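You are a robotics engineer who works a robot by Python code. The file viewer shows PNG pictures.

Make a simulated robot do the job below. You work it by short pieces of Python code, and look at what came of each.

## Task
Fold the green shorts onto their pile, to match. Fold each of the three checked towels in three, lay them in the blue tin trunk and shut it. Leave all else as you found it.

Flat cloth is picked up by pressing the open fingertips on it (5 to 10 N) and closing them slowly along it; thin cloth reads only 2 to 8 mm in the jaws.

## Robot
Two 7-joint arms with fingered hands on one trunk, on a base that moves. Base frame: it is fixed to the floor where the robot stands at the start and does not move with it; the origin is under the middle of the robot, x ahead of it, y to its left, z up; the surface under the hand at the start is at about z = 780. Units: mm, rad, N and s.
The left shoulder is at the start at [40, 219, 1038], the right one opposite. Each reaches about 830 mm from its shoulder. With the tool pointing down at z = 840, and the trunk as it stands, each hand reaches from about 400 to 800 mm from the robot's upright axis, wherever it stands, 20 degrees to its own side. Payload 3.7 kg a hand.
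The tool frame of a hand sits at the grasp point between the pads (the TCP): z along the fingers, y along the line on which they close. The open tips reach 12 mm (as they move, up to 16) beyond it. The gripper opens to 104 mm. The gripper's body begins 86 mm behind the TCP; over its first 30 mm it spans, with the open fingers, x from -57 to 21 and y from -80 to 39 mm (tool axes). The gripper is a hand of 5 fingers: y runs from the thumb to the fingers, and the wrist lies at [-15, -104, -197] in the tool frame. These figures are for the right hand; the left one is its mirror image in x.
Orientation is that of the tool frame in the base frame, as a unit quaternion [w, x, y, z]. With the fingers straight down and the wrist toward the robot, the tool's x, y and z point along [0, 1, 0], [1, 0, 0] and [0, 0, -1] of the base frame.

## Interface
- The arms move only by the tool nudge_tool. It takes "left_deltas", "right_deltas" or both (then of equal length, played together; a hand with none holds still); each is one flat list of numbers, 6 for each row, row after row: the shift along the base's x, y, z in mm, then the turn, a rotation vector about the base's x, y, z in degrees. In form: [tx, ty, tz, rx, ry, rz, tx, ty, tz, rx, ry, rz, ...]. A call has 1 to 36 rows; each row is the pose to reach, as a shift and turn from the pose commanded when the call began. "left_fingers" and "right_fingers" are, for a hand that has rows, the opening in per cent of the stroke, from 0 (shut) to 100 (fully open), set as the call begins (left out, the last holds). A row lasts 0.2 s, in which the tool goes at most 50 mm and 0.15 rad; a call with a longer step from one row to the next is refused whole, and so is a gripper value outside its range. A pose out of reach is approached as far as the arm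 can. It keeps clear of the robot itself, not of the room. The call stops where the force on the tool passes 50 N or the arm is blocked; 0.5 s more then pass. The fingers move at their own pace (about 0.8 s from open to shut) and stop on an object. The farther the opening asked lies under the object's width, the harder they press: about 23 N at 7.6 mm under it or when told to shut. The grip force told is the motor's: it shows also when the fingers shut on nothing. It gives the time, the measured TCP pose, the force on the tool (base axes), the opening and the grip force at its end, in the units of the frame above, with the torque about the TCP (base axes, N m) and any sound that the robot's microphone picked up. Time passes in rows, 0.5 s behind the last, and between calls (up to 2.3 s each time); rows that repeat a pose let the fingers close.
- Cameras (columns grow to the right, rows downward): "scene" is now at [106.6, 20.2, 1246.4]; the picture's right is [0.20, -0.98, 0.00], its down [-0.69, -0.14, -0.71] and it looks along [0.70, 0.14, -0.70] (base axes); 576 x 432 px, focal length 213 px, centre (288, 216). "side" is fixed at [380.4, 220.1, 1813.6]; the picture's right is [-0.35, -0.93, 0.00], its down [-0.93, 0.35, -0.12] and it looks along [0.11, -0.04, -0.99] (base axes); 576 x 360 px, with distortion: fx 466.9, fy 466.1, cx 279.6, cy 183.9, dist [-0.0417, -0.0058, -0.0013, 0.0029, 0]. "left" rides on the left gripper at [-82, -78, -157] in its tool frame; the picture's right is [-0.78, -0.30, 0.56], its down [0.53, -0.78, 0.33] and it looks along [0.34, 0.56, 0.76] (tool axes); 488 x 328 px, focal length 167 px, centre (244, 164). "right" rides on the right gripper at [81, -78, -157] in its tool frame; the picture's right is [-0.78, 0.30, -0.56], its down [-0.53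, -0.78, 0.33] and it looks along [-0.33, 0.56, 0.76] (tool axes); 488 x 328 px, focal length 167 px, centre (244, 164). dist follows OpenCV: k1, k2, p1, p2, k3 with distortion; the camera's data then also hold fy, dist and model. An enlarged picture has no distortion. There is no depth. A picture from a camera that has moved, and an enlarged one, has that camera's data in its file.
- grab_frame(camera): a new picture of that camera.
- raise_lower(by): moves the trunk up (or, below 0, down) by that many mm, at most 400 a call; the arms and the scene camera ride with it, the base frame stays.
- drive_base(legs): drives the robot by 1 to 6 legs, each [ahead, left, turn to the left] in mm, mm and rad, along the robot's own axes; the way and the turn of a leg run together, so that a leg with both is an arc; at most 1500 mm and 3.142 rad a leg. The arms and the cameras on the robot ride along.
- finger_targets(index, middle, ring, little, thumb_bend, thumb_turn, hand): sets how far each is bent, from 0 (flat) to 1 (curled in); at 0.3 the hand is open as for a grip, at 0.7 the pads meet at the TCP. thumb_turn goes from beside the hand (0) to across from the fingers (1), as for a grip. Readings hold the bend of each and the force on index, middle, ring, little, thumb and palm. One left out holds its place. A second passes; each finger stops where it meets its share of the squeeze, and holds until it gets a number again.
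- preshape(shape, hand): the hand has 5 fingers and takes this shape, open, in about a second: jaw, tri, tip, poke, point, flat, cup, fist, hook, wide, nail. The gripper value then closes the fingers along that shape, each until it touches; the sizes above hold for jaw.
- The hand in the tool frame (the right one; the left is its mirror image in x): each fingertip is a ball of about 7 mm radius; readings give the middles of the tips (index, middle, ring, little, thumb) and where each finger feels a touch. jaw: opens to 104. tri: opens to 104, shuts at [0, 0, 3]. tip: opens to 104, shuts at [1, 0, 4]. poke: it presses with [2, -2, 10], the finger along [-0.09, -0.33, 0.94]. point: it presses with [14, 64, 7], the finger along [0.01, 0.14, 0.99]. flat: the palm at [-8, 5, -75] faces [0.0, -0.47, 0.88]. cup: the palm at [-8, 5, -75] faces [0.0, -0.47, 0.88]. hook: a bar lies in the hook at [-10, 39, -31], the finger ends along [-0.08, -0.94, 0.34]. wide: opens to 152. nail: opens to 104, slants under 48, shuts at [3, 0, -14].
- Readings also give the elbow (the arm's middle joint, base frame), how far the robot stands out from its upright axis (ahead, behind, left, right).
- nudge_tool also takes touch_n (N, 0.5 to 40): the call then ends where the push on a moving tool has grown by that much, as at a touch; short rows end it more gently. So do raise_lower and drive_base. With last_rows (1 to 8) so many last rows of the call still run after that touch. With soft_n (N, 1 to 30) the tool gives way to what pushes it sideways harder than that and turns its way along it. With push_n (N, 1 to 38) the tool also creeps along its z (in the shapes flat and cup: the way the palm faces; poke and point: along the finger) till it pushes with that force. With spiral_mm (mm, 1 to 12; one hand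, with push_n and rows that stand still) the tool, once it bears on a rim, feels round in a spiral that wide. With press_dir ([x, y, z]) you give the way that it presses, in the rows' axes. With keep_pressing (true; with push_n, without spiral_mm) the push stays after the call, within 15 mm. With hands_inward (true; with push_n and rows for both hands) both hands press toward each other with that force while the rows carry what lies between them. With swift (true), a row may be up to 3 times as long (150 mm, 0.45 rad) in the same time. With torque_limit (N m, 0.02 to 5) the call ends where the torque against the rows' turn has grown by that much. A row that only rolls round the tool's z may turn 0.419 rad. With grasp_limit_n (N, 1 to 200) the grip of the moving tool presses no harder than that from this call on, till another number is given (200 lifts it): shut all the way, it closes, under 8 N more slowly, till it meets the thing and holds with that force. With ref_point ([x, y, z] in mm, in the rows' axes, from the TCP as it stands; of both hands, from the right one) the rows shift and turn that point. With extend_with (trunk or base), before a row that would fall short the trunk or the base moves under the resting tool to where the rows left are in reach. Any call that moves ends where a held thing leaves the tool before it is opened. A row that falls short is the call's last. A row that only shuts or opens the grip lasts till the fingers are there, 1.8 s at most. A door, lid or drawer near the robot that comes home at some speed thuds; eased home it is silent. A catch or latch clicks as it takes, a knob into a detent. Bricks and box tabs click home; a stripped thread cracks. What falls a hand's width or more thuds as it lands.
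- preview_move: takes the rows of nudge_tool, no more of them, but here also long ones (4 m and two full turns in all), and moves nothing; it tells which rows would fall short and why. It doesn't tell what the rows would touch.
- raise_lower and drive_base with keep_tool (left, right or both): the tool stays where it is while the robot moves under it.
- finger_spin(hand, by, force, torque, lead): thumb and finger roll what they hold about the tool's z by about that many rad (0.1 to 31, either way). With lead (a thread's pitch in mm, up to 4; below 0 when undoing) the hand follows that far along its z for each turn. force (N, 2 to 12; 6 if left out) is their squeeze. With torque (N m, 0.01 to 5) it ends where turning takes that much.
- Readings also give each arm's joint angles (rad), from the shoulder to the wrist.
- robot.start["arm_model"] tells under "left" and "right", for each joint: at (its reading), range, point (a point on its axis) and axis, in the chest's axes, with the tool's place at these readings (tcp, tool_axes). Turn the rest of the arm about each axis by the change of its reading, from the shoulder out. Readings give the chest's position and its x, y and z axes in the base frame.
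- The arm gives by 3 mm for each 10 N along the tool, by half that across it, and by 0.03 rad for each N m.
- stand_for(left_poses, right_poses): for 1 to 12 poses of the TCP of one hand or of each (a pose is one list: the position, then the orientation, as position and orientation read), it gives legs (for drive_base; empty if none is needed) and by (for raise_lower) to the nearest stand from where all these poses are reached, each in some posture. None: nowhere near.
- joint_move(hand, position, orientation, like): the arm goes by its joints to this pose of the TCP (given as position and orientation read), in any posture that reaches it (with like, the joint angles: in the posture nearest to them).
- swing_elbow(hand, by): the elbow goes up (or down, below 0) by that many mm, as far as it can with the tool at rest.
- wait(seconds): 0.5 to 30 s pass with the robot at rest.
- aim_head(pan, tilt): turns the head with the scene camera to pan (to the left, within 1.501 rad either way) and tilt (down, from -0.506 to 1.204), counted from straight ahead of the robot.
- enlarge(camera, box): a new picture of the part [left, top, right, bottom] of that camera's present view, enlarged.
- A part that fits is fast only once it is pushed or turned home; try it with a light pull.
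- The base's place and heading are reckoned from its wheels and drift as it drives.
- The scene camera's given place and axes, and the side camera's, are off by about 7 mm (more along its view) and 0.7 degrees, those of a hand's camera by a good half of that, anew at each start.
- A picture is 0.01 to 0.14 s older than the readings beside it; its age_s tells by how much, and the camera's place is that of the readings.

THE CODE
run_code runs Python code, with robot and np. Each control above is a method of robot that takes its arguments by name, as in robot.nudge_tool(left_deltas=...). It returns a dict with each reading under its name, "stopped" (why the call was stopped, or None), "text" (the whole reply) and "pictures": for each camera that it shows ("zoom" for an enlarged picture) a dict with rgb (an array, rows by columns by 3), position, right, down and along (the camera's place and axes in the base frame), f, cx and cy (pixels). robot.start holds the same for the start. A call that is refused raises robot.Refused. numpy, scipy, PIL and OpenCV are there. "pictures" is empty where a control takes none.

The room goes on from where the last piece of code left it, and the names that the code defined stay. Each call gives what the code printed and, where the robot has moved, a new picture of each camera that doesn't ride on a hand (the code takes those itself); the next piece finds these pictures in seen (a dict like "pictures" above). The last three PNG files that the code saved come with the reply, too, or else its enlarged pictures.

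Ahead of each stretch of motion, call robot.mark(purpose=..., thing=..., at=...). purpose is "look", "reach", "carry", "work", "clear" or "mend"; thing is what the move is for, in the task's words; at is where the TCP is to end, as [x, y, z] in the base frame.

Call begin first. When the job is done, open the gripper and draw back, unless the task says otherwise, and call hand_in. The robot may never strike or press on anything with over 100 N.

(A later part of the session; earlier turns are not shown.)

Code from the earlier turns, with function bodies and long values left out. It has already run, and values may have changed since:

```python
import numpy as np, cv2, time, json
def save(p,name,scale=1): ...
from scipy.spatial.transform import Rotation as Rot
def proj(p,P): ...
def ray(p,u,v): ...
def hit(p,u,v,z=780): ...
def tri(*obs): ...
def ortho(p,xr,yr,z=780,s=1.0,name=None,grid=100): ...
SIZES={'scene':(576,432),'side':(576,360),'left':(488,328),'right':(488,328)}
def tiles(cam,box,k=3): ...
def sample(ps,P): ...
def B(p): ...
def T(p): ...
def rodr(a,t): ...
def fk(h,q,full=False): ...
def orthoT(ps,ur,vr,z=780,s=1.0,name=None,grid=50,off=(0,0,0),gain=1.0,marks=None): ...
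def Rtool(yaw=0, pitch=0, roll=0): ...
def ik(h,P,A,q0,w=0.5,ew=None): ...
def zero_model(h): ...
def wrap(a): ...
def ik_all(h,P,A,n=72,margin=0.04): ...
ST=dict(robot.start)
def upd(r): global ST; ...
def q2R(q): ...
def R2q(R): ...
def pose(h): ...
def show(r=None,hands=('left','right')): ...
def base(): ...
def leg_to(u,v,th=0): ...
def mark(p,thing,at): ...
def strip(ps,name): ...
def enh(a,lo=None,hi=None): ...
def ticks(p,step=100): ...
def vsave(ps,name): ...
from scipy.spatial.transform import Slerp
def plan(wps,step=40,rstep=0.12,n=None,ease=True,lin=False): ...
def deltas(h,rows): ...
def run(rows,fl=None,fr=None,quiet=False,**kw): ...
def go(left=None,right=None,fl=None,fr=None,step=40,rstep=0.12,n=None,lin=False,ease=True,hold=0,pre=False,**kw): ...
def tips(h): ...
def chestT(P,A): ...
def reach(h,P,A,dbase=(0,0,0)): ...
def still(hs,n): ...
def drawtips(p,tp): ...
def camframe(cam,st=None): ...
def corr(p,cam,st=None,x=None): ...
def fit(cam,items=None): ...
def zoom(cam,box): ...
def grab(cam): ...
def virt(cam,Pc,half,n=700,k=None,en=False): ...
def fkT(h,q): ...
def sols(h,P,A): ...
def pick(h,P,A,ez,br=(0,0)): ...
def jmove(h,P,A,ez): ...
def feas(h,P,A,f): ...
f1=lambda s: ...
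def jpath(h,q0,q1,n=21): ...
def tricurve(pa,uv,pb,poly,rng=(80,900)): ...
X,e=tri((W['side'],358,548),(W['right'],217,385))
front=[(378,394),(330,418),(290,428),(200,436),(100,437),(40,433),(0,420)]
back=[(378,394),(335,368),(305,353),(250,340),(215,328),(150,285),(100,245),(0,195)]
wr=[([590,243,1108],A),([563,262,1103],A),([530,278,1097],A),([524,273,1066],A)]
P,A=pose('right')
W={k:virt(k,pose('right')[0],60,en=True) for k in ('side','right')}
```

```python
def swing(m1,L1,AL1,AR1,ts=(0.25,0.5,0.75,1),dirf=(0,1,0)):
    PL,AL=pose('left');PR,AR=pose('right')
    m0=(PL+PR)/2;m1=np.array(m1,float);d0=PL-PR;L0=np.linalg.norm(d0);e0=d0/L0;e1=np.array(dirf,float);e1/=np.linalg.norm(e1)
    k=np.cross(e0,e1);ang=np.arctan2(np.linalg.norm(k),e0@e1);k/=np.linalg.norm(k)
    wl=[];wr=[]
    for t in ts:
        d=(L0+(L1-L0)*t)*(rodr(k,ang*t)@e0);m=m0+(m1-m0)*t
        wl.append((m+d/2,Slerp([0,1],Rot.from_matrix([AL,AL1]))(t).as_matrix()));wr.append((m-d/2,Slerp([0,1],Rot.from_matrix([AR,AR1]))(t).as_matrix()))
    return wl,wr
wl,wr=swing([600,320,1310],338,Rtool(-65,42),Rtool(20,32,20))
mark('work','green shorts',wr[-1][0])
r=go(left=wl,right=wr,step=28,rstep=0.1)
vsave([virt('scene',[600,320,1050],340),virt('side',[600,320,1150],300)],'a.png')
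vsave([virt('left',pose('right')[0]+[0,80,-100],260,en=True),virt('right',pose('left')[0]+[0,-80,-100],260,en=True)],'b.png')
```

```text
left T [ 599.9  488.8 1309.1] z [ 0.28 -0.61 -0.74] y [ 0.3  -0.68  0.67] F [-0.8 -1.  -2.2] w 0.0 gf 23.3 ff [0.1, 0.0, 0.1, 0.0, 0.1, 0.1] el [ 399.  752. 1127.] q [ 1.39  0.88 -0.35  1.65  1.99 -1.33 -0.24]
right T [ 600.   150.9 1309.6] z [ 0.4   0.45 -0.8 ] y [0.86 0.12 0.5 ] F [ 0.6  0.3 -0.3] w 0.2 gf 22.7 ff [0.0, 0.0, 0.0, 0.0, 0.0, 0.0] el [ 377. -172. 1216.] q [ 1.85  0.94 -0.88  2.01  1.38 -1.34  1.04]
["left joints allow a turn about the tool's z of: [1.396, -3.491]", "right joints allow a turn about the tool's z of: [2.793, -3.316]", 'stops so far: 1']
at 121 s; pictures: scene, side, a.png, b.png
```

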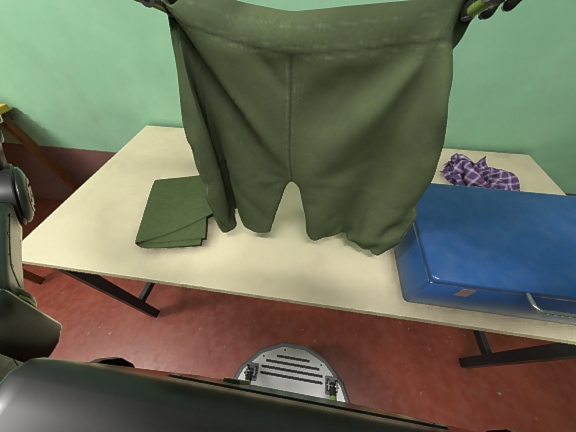

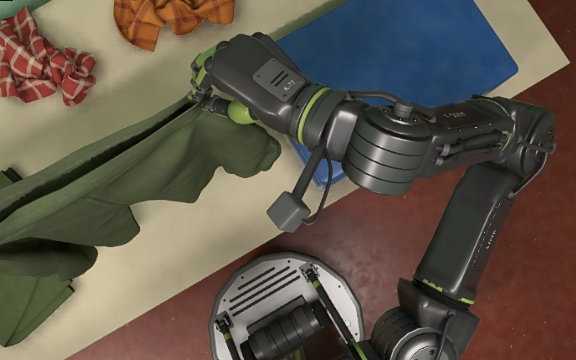

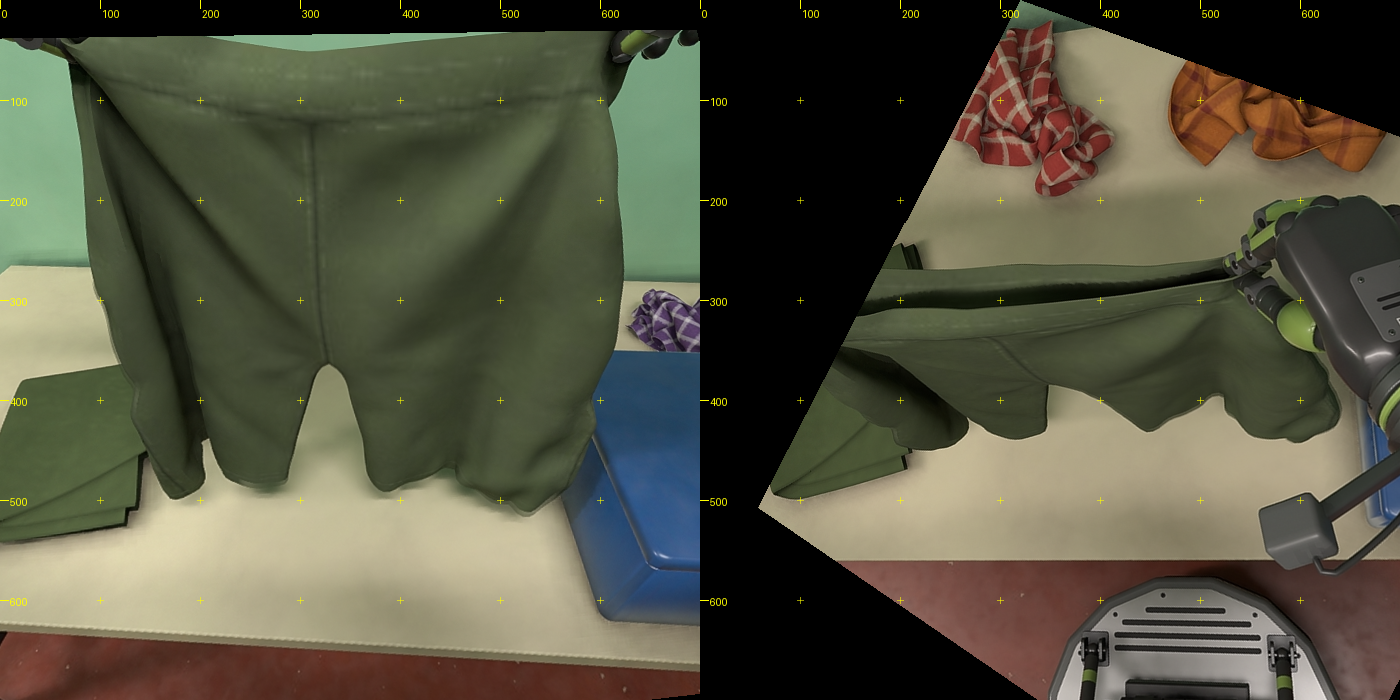

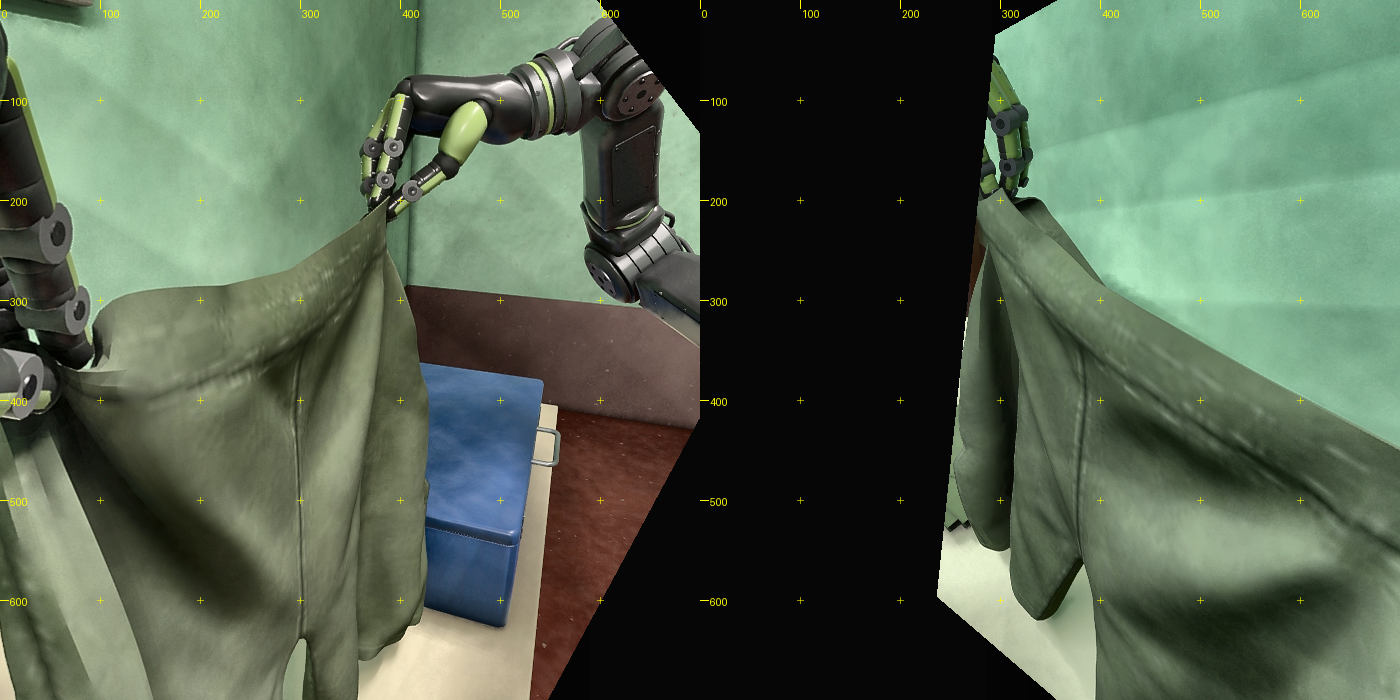

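```python
def sols_at(h,P,A,b):
    """b=(u,v,heading deg,chest z)"""
    Rz=Rot.from_euler('z',b[2],degrees=True).as_matrix(); o=np.array([b[0],b[1],b[3]],float)
    return [(s[0],Rz@s[1]+o) for s in ik_all(h,Rz.T@(np.array(P,float)-o),Rz.T@A,n=36,margin=0.1) if s[2]==(0,0) and s[0][4]>-0.5]
def rr(h,P,A,b):
    so=sols_at(h,P,A,b); return '%2d:%4d-%4d q4 %.1f'%(len(so),min(s[1][2] for s in so),max(s[1][2] for s in so),so[0][0][3]) if so else '        -          '
keys=[('left',[500,790,1290],Rtool(-30,42)),('right',[780,600,1290],Rtool(60,45,10)),
      ('left',[490,480,1030],Rtool(-35,25)),('right',[830,440,1030],Rtool(50,35,0)),
      ('left',[488,240,800],Rtool(-45,5)),('right',[832,240,800],Rtool(35,20,0))]
for b in ((154,440,0,1148),(175,440,0,1148),(175,400,15,1148),(190,380,25,1148),(160,400,15,1148),(175,430,15,1148),(175,400,15,1200)):
    print(b);print('  ',[rr(h,P,A,b) for h,P,A in keys])
```

```text
(154, 440, 0, 1148)
   [' 5:1074-1117 q4 2.0', '11:1155-1287 q4 0.8', '        -          ', '13: 982-1183 q4 1.2', '13: 857-1157 q4 1.8', '18: 925-1078 q4 1.0']
(175, 440, 0, 1148)
   [' 5:1075-1114 q4 2.1', '11:1137-1296 q4 1.0', '        -          ', '13: 966-1188 q4 1.3', '13: 853-1154 q4 1.8', '17: 907-1083 q4 1.1']
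(175, 400, 15, 1148)
   [' 8:1074-1181 q4 1.9', '13:1104-1322 q4 1.3', '        -          ', '15: 933-1216 q4 1.6', '11: 855-1109 q4 1.8', '19: 871-1113 q4 1.5']
(190, 380, 25, 1148)
   ['10:1079-1249 q4 1.7', '16:1083-1365 q4 1.5', '        -          ', '16: 910-1236 q4 1.8', '10: 853-1062 q4 1.8', '25: 851-1137 q4 1.7']
(160, 400, 15, 1148)
   [' 8:1075-1183 q4 1.8', '13:1113-1318 q4 1.2', '        -          ', '15: 941-1213 q4 1.5', '11: 858-1111 q4 1.7', '23: 879-1111 q4 1.4']
(175, 430, 15, 1148)
   [' 8:1073-1174 q4 1.9', '14:1097-1329 q4 1.3', '        -          ', '15: 931-1222 q4 1.6', ' 9: 866-1064 q4 1.7', '22: 874-1092 q4 1.4']
(175, 400, 15, 1200)
   [' 8:1077-1201 q4 2.0', '13:1111-1355 q4 1.4', '        -          ', '15: 962-1239 q4 1.6', '12: 899-1116 q4 1.7', '23: 918-1128 q4 1.3']
at 121 s; pictures: none, as the robot has not moved
```

```python
def laypts(ang=7,w0=(640,240),half=172):
    a=np.radians(ang);d=np.array([np.sin(a),np.cos(a),0]);e=np.array([np.cos(a),-np.sin(a),0]);out=[]
    for s,z in ((560,1310),(480,1220),(360,1100),(240,980),(120,870),(0,800)):
        m=np.array([w0[0],w0[1],z])+d*s;out.append((m-e*half,m+e*half))
    return out
def best(h,P,b,yaws,pits,rolls=(0,)):
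    res=[(len(sols_at(h,P,Rtool(y,p,r),b)),y,p,r) for y in yaws for p in pits for r in rolls]
    return sorted(res,reverse=True)[:3]
for b in ((130,430,10,1148),(150,400,20,1148),(120,440,15,1100)):
    print(b)
    for PL,PR in laypts():
        print(PL.round(),best('left',PL,b,(-15,-40,-65),(0,20,40)),PR.round(),best('right',PR,b,(35,55,75),(10,30,50)))
```

```text
(130, 430, 10, 1148)
[ 538.  817. 1310.] [(9, -40, 40, 0), (8, -15, 40, 0), (8, -40, 20, 0)] [ 879.  775. 1310.] [(0, 75, 50, 0), (0, 75, 30, 0), (0, 75, 10, 0)]
[ 528.  737. 1220.] [(10, -40, 40, 0), (8, -15, 40, 0), (8, -40, 20, 0)] [ 869.  695. 1220.] [(8, 35, 50, 0), (0, 75, 50, 0), (0, 75, 30, 0)]
[ 513.  618. 1100.] [(11, -40, 40, 0), (10, -40, 20, 0), (10, -65, 40, 0)] [ 855.  576. 1100.] [(16, 35, 50, 0), (15, 35, 30, 0), (14, 55, 30, 0)]
[499. 499. 980.] [(12, -40, 0, 0), (12, -65, 20, 0), (11, -65, 40, 0)] [840. 457. 980.] [(19, 75, 50, 0), (19, 75, 30, 0), (18, 55, 10, 0)]
[484. 380. 870.] [(16, -40, 20, 0), (16, -40, 0, 0), (16, -65, 20, 0)] [825. 338. 870.] [(20, 55, 50, 0), (20, 55, 30, 0), (20, 55, 10, 0)]
[469. 261. 800.] [(15, -65, 20, 0), (14, -40, 20, 0), (12, -65, 0, 0)] [811. 219. 800.] [(22, 35, 30, 0), (22, 35, 10, 0), (19, 55, 50, 0)]
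(150, 400, 20, 1148)
[ 538.  817. 1310.] [(10, -15, 40, 0), (9, -15, 20, 0), (9, -40, 40, 0)] [ 879.  775. 1310.] [(0, 75, 50, 0), (0, 75, 30, 0), (0, 75, 10, 0)]
[ 528.  737. 1220.] [(10, -15, 40, 0), (10, -40, 40, 0), (9, -40, 20, 0)] [ 869.  695. 1220.] [(15, 35, 50, 0), (14, 55, 50, 0), (0, 75, 50, 0)]
[ 513.  618. 1100.] [(12, -40, 40, 0), (10, -15, 20, 0), (10, -40, 20, 0)] [ 855.  576. 1100.] [(20, 75, 30, 0), (19, 55, 10, 0), (17, 35, 10, 0)]
[499. 499. 980.] [(15, -40, 20, 0), (12, -15, 0, 0), (12, -40, 0, 0)] [840. 457. 980.] [(20, 75, 50, 0), (20, 75, 30, 0), (19, 75, 10, 0)]
[484. 380. 870.] [(17, -40, 20, 0), (16, -15, 20, 0), (16, -40, 0, 0)] [825. 338. 870.] [(21, 55, 50, 0), (21, 55, 30, 0), (20, 75, 10, 0)]
[469. 261. 800.] [(15, -65, 20, 0), (13, -40, 20, 0), (10, -65, 40, 0)] [811. 219. 800.] [(23, 35, 30, 0), (22, 35, 10, 0), (20, 55, 30, 0)]
(120, 440, 15, 1100)
[ 538.  817. 1310.] [(10, -40, 40, 0), (9, -15, 40, 0), (9, -15, 20, 0)] [ 879.  775. 1310.] [(0, 75, 50, 0), (0, 75, 30, 0), (0, 75, 10, 0)]
[ 528.  737. 1220.] [(11, -40, 40, 0), (9, -15, 40, 0), (9, -40, 20, 0)] [ 869.  695. 1220.] [(14, 35, 50, 0), (0, 75, 50, 0), (0, 75, 30, 0)]
[ 513.  618. 1100.] [(13, -40, 40, 0), (11, -40, 20, 0), (10, -15, 20, 0)] [ 855.  576. 1100.] [(17, 55, 30, 0), (16, 35, 50, 0), (16, 35, 30, 0)]
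[499. 499. 980.] [(15, -40, 20, 0), (13, -15, 20, 0), (12, -40, 0, 0)] [840. 457. 980.] [(20, 55, 10, 0), (19, 75, 50, 0), (19, 75, 30, 0)]
[484. 380. 870.] [(17, -40, 40, 0), (16, -40, 20, 0), (15, -40, 0, 0)] [825. 338. 870.] [(20, 55, 50, 0), (20, 55, 30, 0), (20, 55, 10, 0)]
[469. 261. 800.] [(14, -40, 40, 0), (13, -65, 20, 0), (11, -40, 20, 0)] [811. 219. 800.] [(22, 35, 10, 0), (21, 35, 30, 0), (20, 55, 10, 0)]
at 121 s; pictures: none, as the robot has not moved
```

```python
mark('carry','green shorts',[820,735,1325])
r=upd(robot.drive_base(legs=[leg_to(168,435,np.radians(22))]));show(r);print(base())
e=np.array([np.cos(np.radians(12)),-np.sin(np.radians(12)),0]);m=np.array([660,760,1325.])
wl,wr=swing(m,346,Rtool(-22,40),Rtool(55,52,5),dirf=-e)
for a,b in zip(wl,wr): print(a[0].round(),reach('left',*a),b[0].round(),reach('right',*b))
go(left=wl,right=wr,pre=True);
```

```text
left T [ 507.6  786.4 1309.5] z [ 0.49 -0.46 -0.74] y [ 0.54 -0.51  0.67] F [-0.2 -1.7 -1.4] w 0.0 gf 23.1 ff [0.1, 0.0, 0.0, 0.1, 0.0, 0.1] el [ 225.  953. 1126.] q [ 1.39  0.88 -0.35  1.65  1.99 -1.33 -0.24]
right T [ 636.   473.6 1310.1] z [ 0.2   0.57 -0.8 ] y [0.75 0.43 0.5 ] F [-0.1  1.1 -1.1] w 0.2 gf 22.7 ff [0.1, 0.0, 0.1, 0.0, 0.1, 0.1] el [ 550.   85. 1215.] q [ 1.85  0.94 -0.88  2.01  1.38 -1.34  1.04]
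(array([166.6, 436. ]), 0.385, 1146.3)
[ 493.  800. 1313.] (33, 1102, 1452) [ 694.  525. 1314.] (39, 1106, 1399)
[ 485.  805. 1317.] (33, 1106, 1453) [ 747.  585. 1318.] (40, 1102, 1398)
[ 483.  803. 1321.] (32, 1111, 1447) [ 793.  652. 1321.] (34, 1114, 1390)
[ 491.  796. 1325.] (30, 1118, 1443) [ 829.  724. 1325.] (34, 1148, 1356)
10 rows: every row is in reach
left fingertips at the last pose, as now bent (base frame): [[350.0, 860.0, 1322.0], [355.0, 877.0, 1321.0], [356.0, 893.0, 1325.0], [353.0, 909.0, 1335.0], [343.0, 869.0, 1315.0]]
right fingertips at the last pose, as now bent (base frame): [[691.0, 858.0, 1325.0], [704.0, 850.0, 1321.0], [720.0, 840.0, 1322.0], [731.0, 824.0, 1330.0], [692.0, 850.0, 1315.0]]
at 124 s; pictures: scene, side
```

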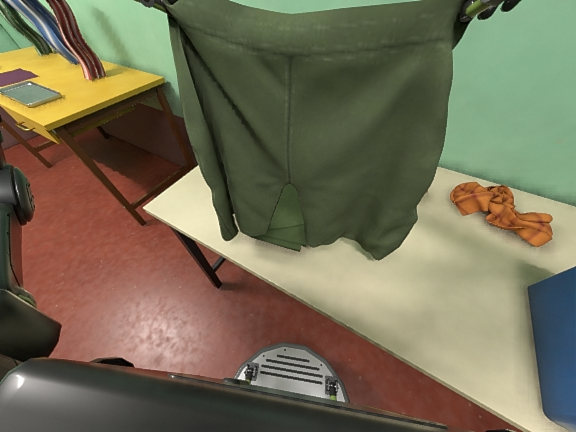

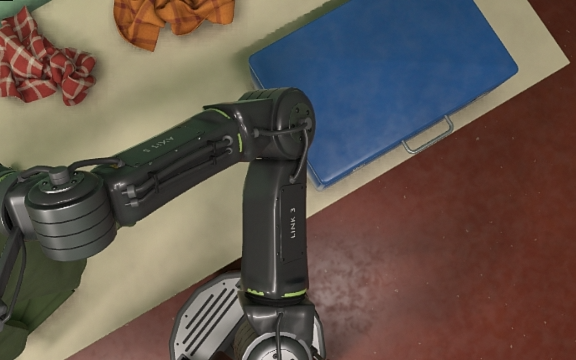

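```python
wl,wr=swing(m,346,Rtool(-38,40),Rtool(55,52,5),dirf=-e)
r=go(left=wl,right=wr,step=26,rstep=0.1)
vsave([virt('scene',[660,760,1030],340),virt('left',pose('right')[0]+[-120,0,-200],330,en=True)],'a.png')
vsave([virt('right',pose('left')[0]+[120,0,-200],330,en=True)],'b.png')
```

```text
left T [ 492.5  794.1 1325. ] z [ 0.51 -0.39 -0.77] y [ 0.6  -0.47  0.64] F [ 5.6 -0.  -1.6] w 0.0 gf 23.1 ff [0.0, 0.0, 0.0, 0.1, 0.0, 0.1] el [ 211.  961. 1145.] q [ 1.47  0.93 -0.37  1.68  1.94 -1.36 -0.13]
right T [ 825.9  725.  1323.9] z [ 0.41  0.68 -0.61] y [0.41 0.47 0.79] F [-6.   1.5 -1.5] w 0.2 gf 23.1 ff [0.1, 0.0, 0.0, 0.0, 0.0, 0.0] el [ 589.  307. 1214.] q [ 1.75  0.23 -1.07  0.99  1.1  -0.58  0.36]
["left joints allow a turn about the tool's z of: [1.396, -3.316]", "right joints allow a turn about the tool's z of: [1.396, 0.0]", 'stops so far: 1']
at 137 s; pictures: scene, side, a.png, b.png
```

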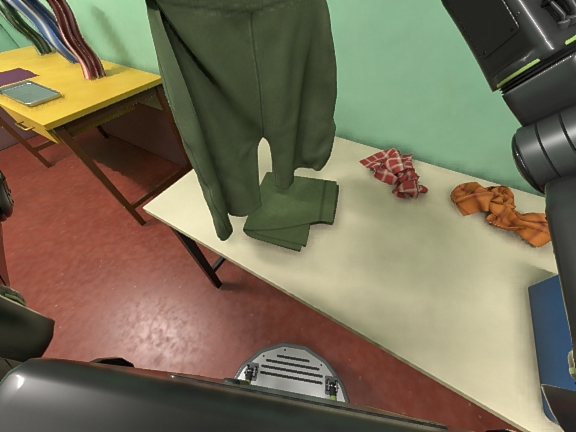

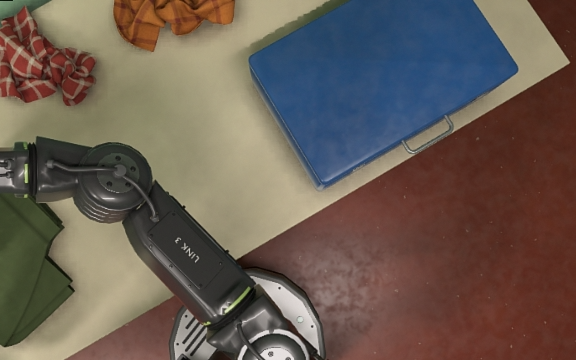

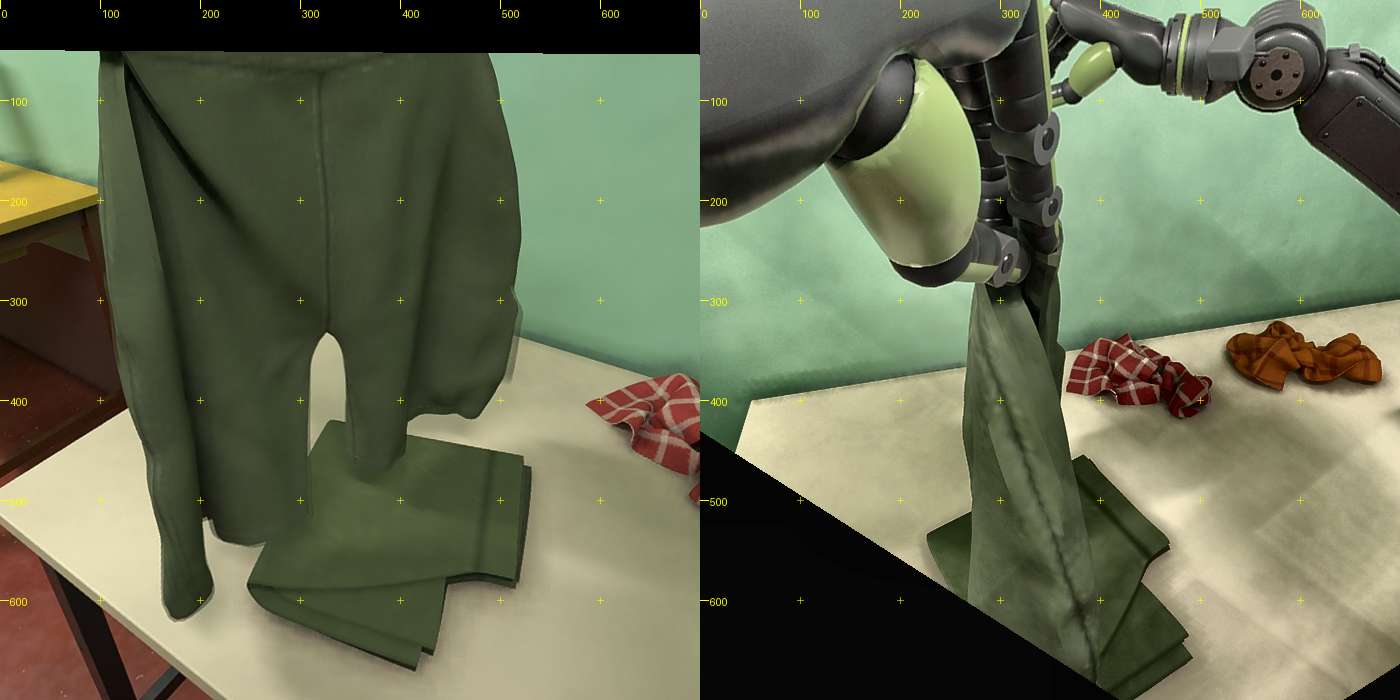

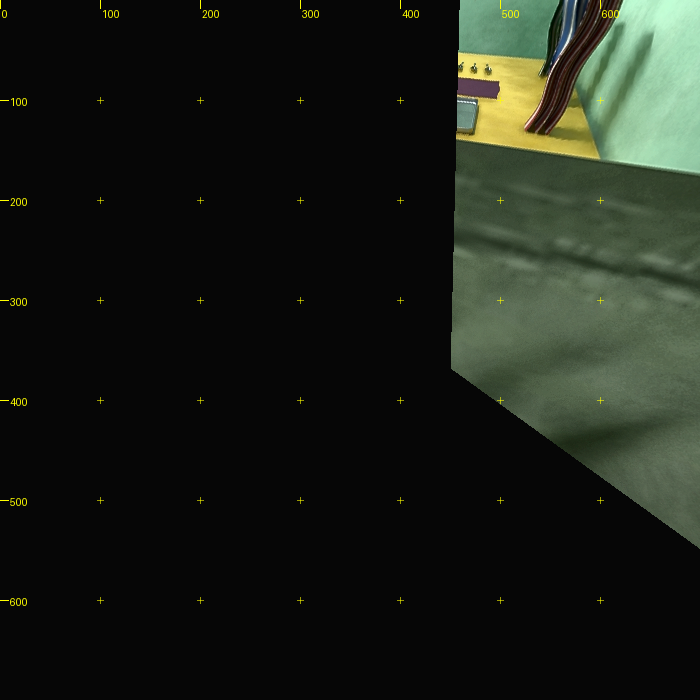

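```python
def pair(m,ang,L):
    e=np.array([np.cos(np.radians(ang)),-np.sin(np.radians(ang)),0]);m=np.array(m,float);return m-e*L/2,m+e*L/2
wl=[];wr=[]
for m,ang,AL,AR in (([665,745,1270],10,Rtool(-36,40),Rtool(55,48,5)),([668,640,1150],7,Rtool(-36,32),Rtool(52,38,3)),([664,490,1000],5,Rtool(-38,20),Rtool(45,25,0))):
    a,b=pair(m,ang,336);wl.append((a,AL));wr.append((b,AR))
go(left=wl,right=wr,pre=True)
mark('carry','green shorts',[820,250,803])
r=go(left=wl,right=wr,step=30,rstep=0.1)
print(base())
vsave([virt('scene',[660,620,850],330),virt('left',[660,650,800],330)],'a.png')
```

```text
13 rows: every row is in reach
left fingertips at the last pose, as now bent (base frame): [[401.0, 575.0, 997.0], [409.0, 591.0, 996.0], [416.0, 606.0, 1000.0], [421.0, 620.0, 1011.0], [395.0, 588.0, 994.0]]
right fingertips at the last pose, as now bent (base frame): [[739.0, 613.0, 998.0], [750.0, 602.0, 997.0], [765.0, 590.0, 1000.0], [776.0, 578.0, 1012.0], [737.0, 601.0, 993.0]]
left T [498.4 502.3 999.9] z [ 0.28 -0.21 -0.94] y [ 0.74 -0.58  0.35] F [ 5.  -0.  -0.5] w 0.0 gf 23.0 ff [0.0, 0.0, 0.1, 0.0, 0.0, 0.0] el [ 312.  867. 1013.] q [ 1.05  0.47 -1.06  2.42  0.78 -1.3   0.67]
right T [ 834.1  472.4 1000.4] z [ 0.3   0.3  -0.91] y [0.64 0.64 0.42] F [-4.5  0.5 -0.3] w 0.2 gf 23.4 ff [0.1, 0.1, 0.0, 0.0, 0.0, 0.0] el [ 560.   94. 1095.] q [ 1.28  0.94 -1.2   1.66  1.02 -0.69  0.44]
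["left joints allow a turn about the tool's z of: [4.014, -0.873]", "right joints allow a turn about the tool's z of: [3.316, -2.094]", 'stops so far: 1']
(array([166.6, 436. ]), 0.385, 1146.7)
at 141 s; pictures: scene, side, a.png
```

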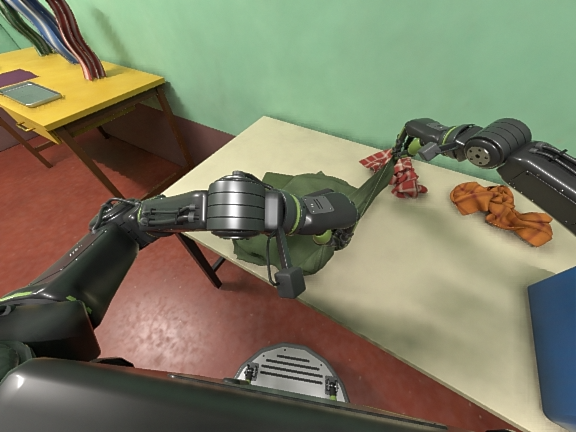

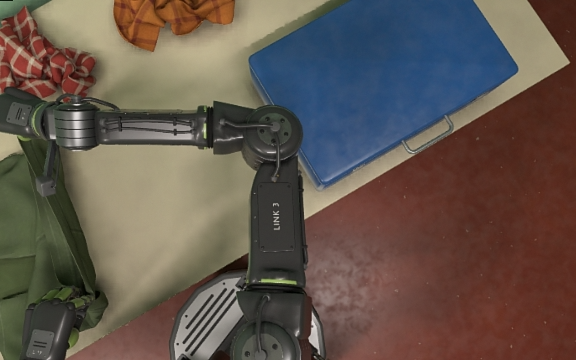

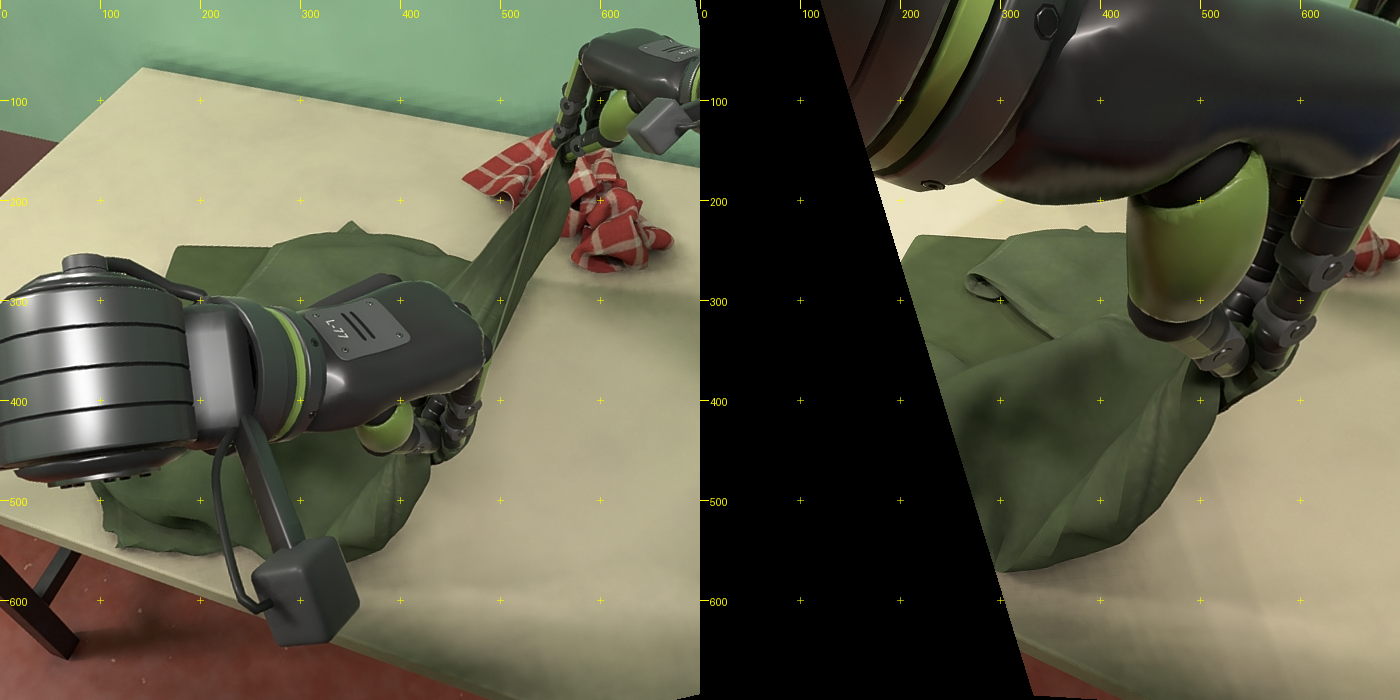

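```python
a,b=pair([660,345,890],4,333)
r=go(left=[(a,Rtool(-42,12))],right=[(b,Rtool(38,15,0))],step=30,rstep=0.1)
print(fkT('right',ST['right_joint angles'])[2].round())
```

```text
left T [494.5 357.5 890. ] z [ 0.15 -0.13 -0.98] y [ 0.73 -0.66  0.2 ] F [ 3.8  0.2 -0.1] w 0.0 gf 22.9 ff [0.1, 0.1, 0.1, 0.0, 0.0, 0.0] el [363. 735. 957.] q [ 0.92  0.03 -1.41  2.09  0.46 -1.34  0.73]
right T [824.9 334.3 889.4] z [ 0.21  0.16 -0.97] y [0.76 0.59 0.26] F [-4.2  0.4 -0.4] w 0.2 gf 23.0 ff [0.0, 0.0, 0.0, 0.0, 0.0, 0.1] el [ 505.   24. 1094.] q [ 1.13  1.2  -1.3   1.68  1.12 -0.56  0.36]
["left joints allow a turn about the tool's z of: [2.443, -0.873]", "right joints allow a turn about the tool's z of: [2.967, 0.0]", 'stops so far: 1']
[[ 261.  306. 1146.]
 [ 286.  242. 1146.]
 [ 348.  172. 1130.]
 [ 507.   21. 1092.]
 [ 583.   78. 1077.]
 [ 713.  227. 1052.]
 [ 747.  253. 1019.]]
at 143 s; pictures: scene, side
```

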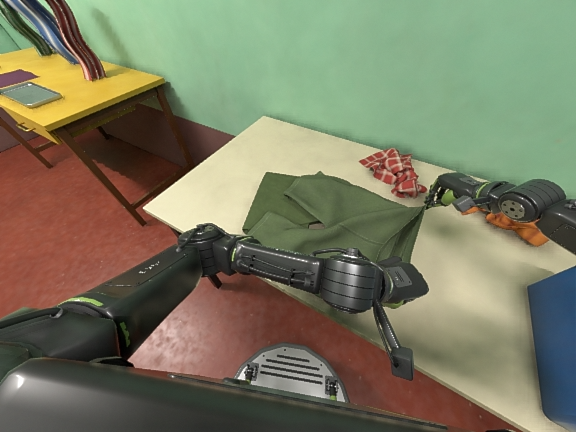

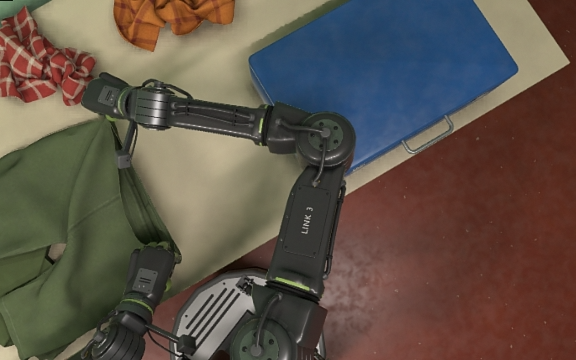

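```python
a,b=pair([655,232,803],3,333)
w=dict(left=[(a,Rtool(-48,5))],right=[(b,Rtool(35,8,0))])
go(**w,pre=True)
r=go(**w,step=25,rstep=0.1)
PS=tiles('side',[0,60,260,360],2.5);PC=tiles('scene',[220,140,500,340],3)
strip([dict(rgb=np.array(orthoT(P_,(340,1040),(130,930),z=785,s=0.9,gain=1.2))) for P_ in (PS,PC)],'a.png')
```

```text
6 rows: every row is in reach
left fingertips at the last pose, as now bent (base frame): [[434.0, 316.0, 800.0], [444.0, 330.0, 799.0], [455.0, 342.0, 803.0], [464.0, 354.0, 814.0], [429.0, 329.0, 800.0]]
right fingertips at the last pose, as now bent (base frame): [[770.0, 364.0, 800.0], [779.0, 351.0, 800.0], [792.0, 338.0, 803.0], [803.0, 326.0, 816.0], [766.0, 352.0, 799.0]]
left T [486.1 244.5 804.1] z [ 0.06 -0.07 -1.  ] y [ 0.66 -0.74  0.09] F [4.4 0.5 1.1] w 0.0 gf 22.6 ff [0.0, 0.1, 0.1, 0.0, 0.1, 0.0] el [368. 634. 952.] q [ 0.86 -0.29 -1.61  1.61  0.44 -1.16  0.68]
right T [821.9 221.5 804.3] z [ 0.11  0.07 -0.99] y [0.81 0.57 0.14] F [-6.   0.6  0.2] w 0.2 gf 23.2 ff [0.0, 0.0, 0.0, 0.0, 0.0, 0.0] el [ 481.    6. 1090.] q [ 1.    1.29 -1.36  1.48  1.48 -0.43 -0.06]
["left joints allow a turn about the tool's z of: [1.047, 0.0]", "right joints allow a turn about the tool's z of: [0.0, 0.0]", 'stops so far: 1']
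at 145 s; pictures: scene, side, a.png
```

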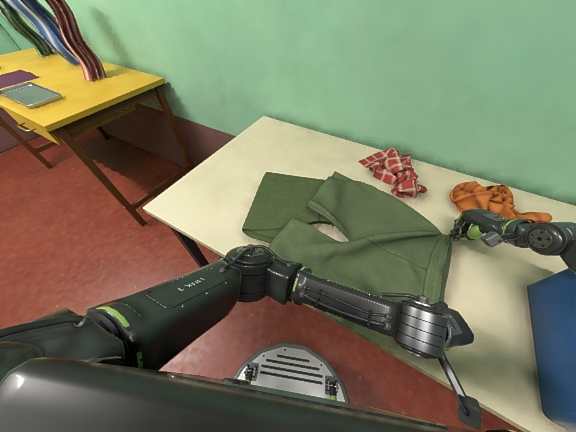

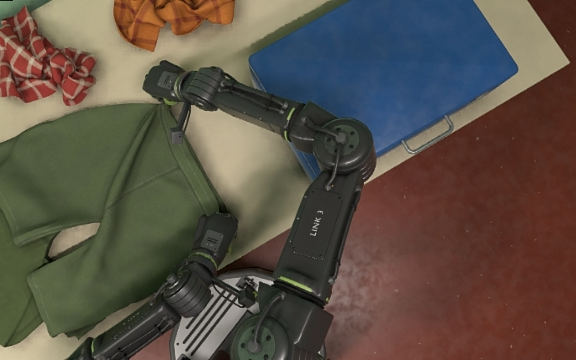

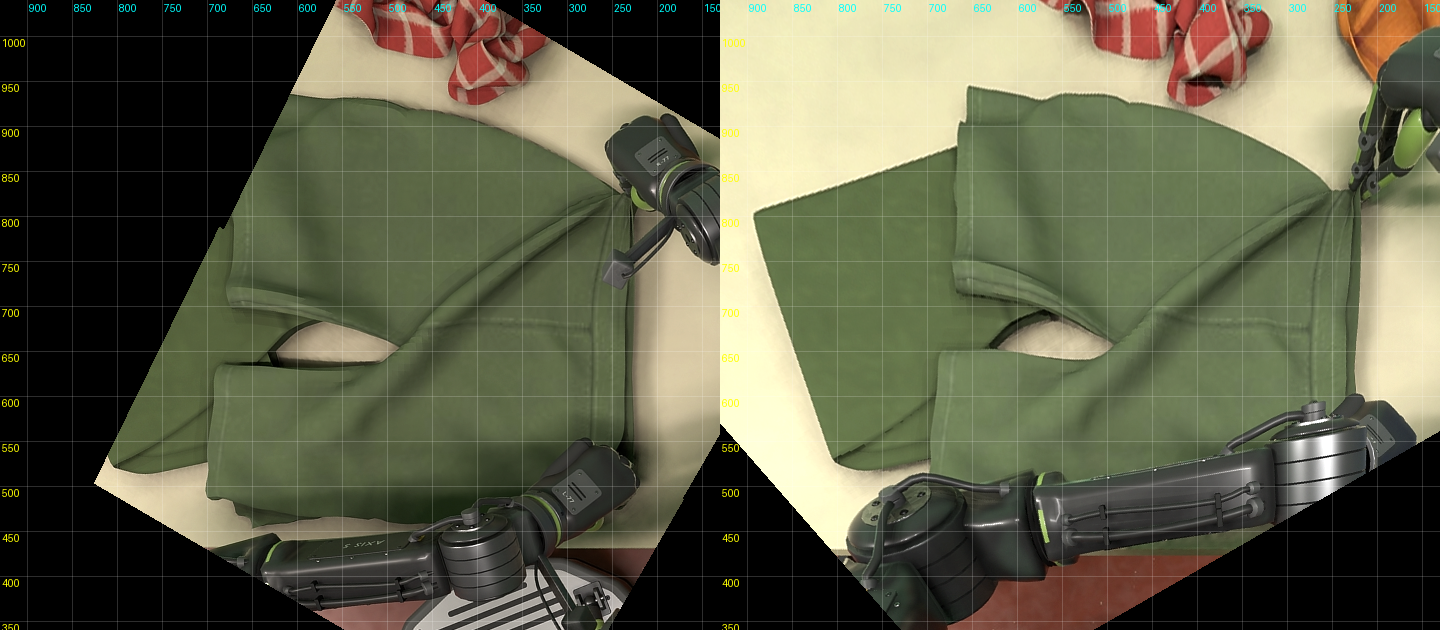

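```python
P,A=pose('left')
mark('clear','green shorts',P+[0,-5,40])
r=run({'left':[(P,A),(P,A),(P+[0,-2,6],A)]},fl=30,quiet=True)
mark('reach','green shorts',[520,740,930])
r=go(left=[(P+[0,-4,60],A),([500,450,930],Rtool(-25,5)),([520,760,930],Rtool(10,0))],fl=55,step=40)
def look(ur,vr,s=0.9,z=785,name='a.png',cams=('side','scene'),gain=1.15,marks=None,k=3):
    out=[];global LP;LP={}
    for c in cams:
        p=grab(c);U,V=np.meshgrid(np.linspace(*ur,25),np.linspace(*vr,25));uv=proj(p,B(np.stack([U,V,np.full_like(U,z)],-1))).reshape(-1,2);W_,H_=SIZES[c]
        uv=uv[(uv[:,0]>-20)&(uv[:,0]<W_+20)&(uv[:,1]>-20)&(uv[:,1]<H_+20)]
        if len(uv)==0: continue
        LP[c]=tiles(c,[uv[:,0].min()-4,uv[:,1].min()-4,uv[:,0].max()+6,uv[:,1].max()+6],k if c!='side' else max(2,k-1))
        out.append(dict(rgb=np.array(orthoT(LP[c],ur,vr,z=z,s=s,gain=gain,marks=marks))))
    strip(out,name)
look((340,1000),(150,850),s=1.05)
vsave([virt('scene',[480,640,790],130,en=True),virt('scene',[480,340,790],150,en=True)],'b.png')
```

```text
left T [519.3 760.8 931.7] z [ 0.   -0.01 -1.  ] y [ 0.98  0.17 -0.  ] F [0.2 0.6 0.1] w 56.3 gf 0.0 ff [0.0, 0.1, 0.0, 0.0, 0.0, 0.0] el [ 198.  955. 1082.] q [ 1.19  0.97 -1.19  2.21  0.9  -1.37  0.99]
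["left joints allow a turn about the tool's z of: [3.84, -1.92]", 'stops so far: 1']
at 152 s; pictures: scene, side, a.png, b.png
```

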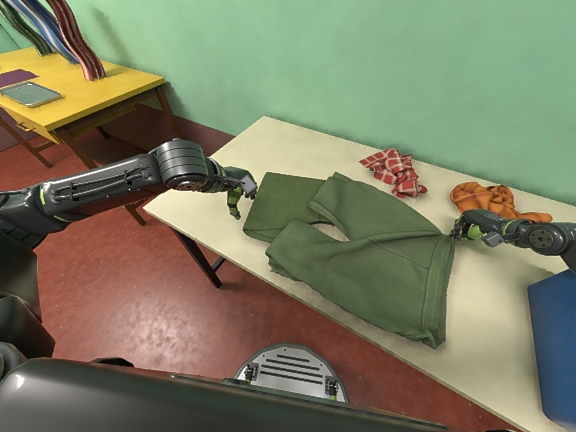

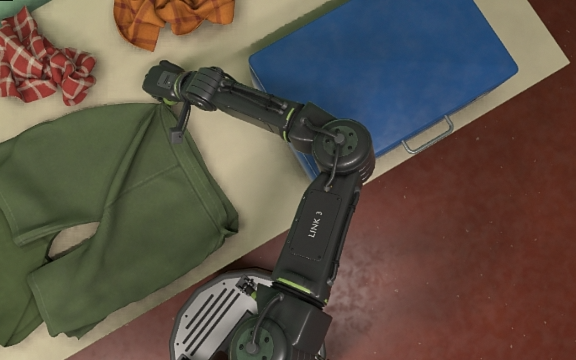

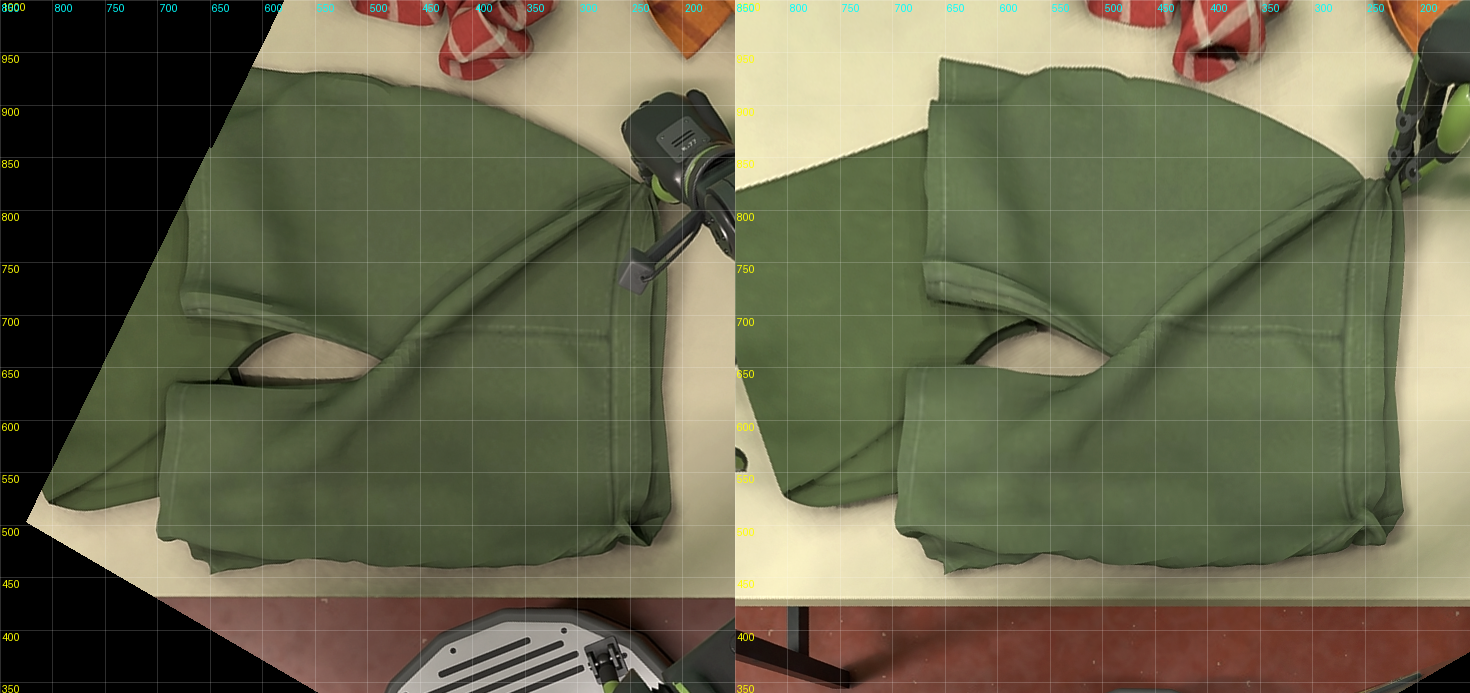

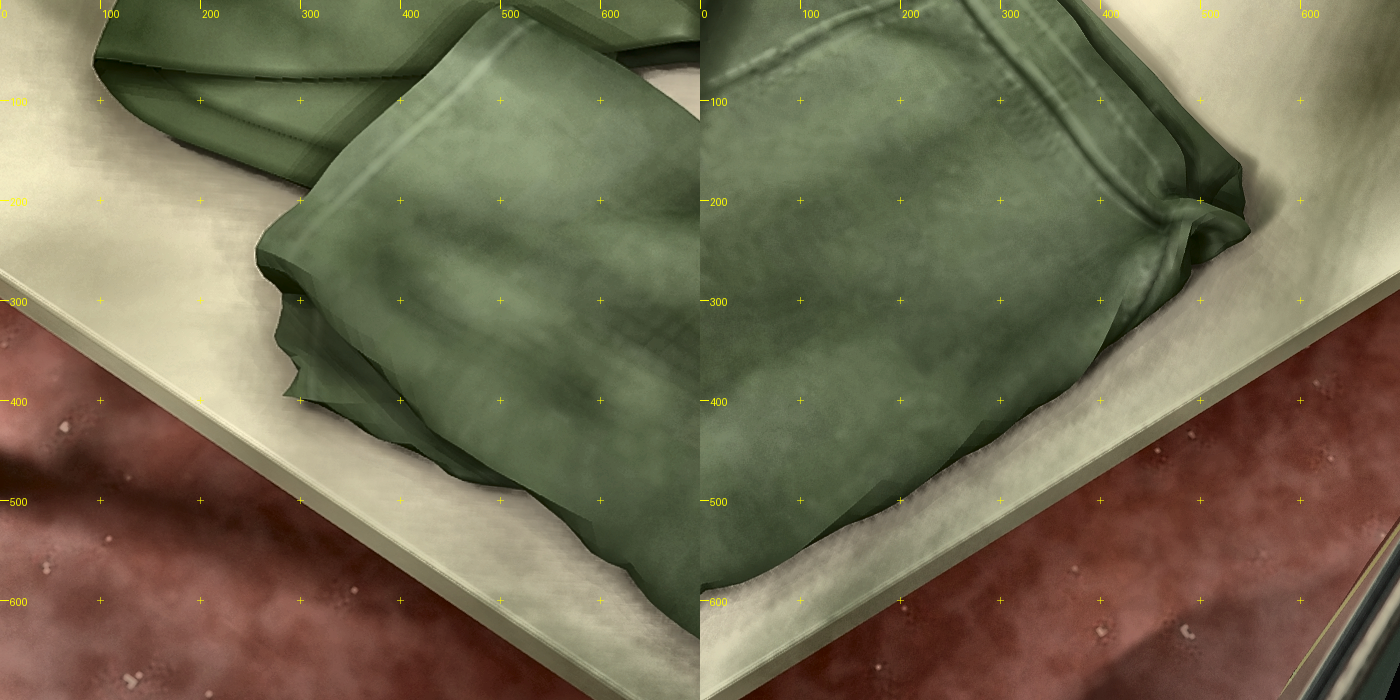

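```python
def tcp_for(h,tipT,A,idx=(0,1),ft=None):
    ft=np.array(ft if ft is not None else ST[h+'_fingertips']); return np.array(tipT,float)-A@ft[list(idx)].mean(0)
A=Rtool(0,12);Pt=tcp_for('left',[467,637,803],A);print(Pt,reach('left',Pt,A),reach('left',Pt+[-45,12,-10],A))
mark('work','green shorts',Pt+[-45,12,-10])
w=[(Pt+[5,25,70],A),(Pt,A)]
go(left=w,pre=True)
r=go(left=w,step=30)
r=go(left=[(Pt+[0,0,-20],A)],step=4,ease=False,touch_n=3);print(tips('left').round())
vsave([virt('scene',[470,640,790],80,en=True),virt('left',[470,640,790],80,en=True)],'b.png')
```

```text
[431.18611038 634.85       799.78358732] (30, 848, 1122) None
8 rows: left hand would fall short: row 4, 5, 6, 7, 8 (row 4: joint 4 at its end (1 is at the shoulder); short by 30.0 mm and 0.052 rad; another posture of the arm reaches the last pose; with extend_with the robot looks for a place from which the rows are in reach)
left fingertips at the last pose, as now bent (base frame): [[355.0, 699.0, 802.0], [353.0, 716.0, 802.0], [349.0, 732.0, 806.0], [346.0, 746.0, 818.0], [285.0, 693.0, 788.0]]
left T [463.8 698.6 907.3] z [ 0.11  0.   -0.99] y [0.99 0.09 0.11] F [ 0.5  0.4 -0.2] w 56.3 gf 0.1 ff [0.0, 0.0, 0.1, 0.0, 0.0, 0.0] el [ 183.  952. 1057.] q [ 1.04  0.99 -1.26  2.51  0.59 -1.4   1.18]
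['left hand out of reach, approached as far as the arm can: row 5 (row 5: joint 4 at its end (1 is at the shoulder); short by 28.0 mm and 0.052 rad)', "left joints allow a turn about the tool's z of: [4.363, 0.0]", 'stops so far: 1']
Traceback (most recent call last):
  File "code56", line 9, in <module>
    r=go(left=[(Pt+[0,0,-20],A)],step=4,ease=False,touch_n=3);print(tips('left').round())
  File "code14", line 51, in go
    return run(rows,fl,fr,**kw)
  File "code14", line 38, in run
    r=upd(robot.nudge_tool(**a,**kw))
          ~~~~~~~~~~~~~~~~^^^^^^^^^^
Refused: row 1 steps farther than a row can; nothing moved
at 154 s; pictures: scene, side
```

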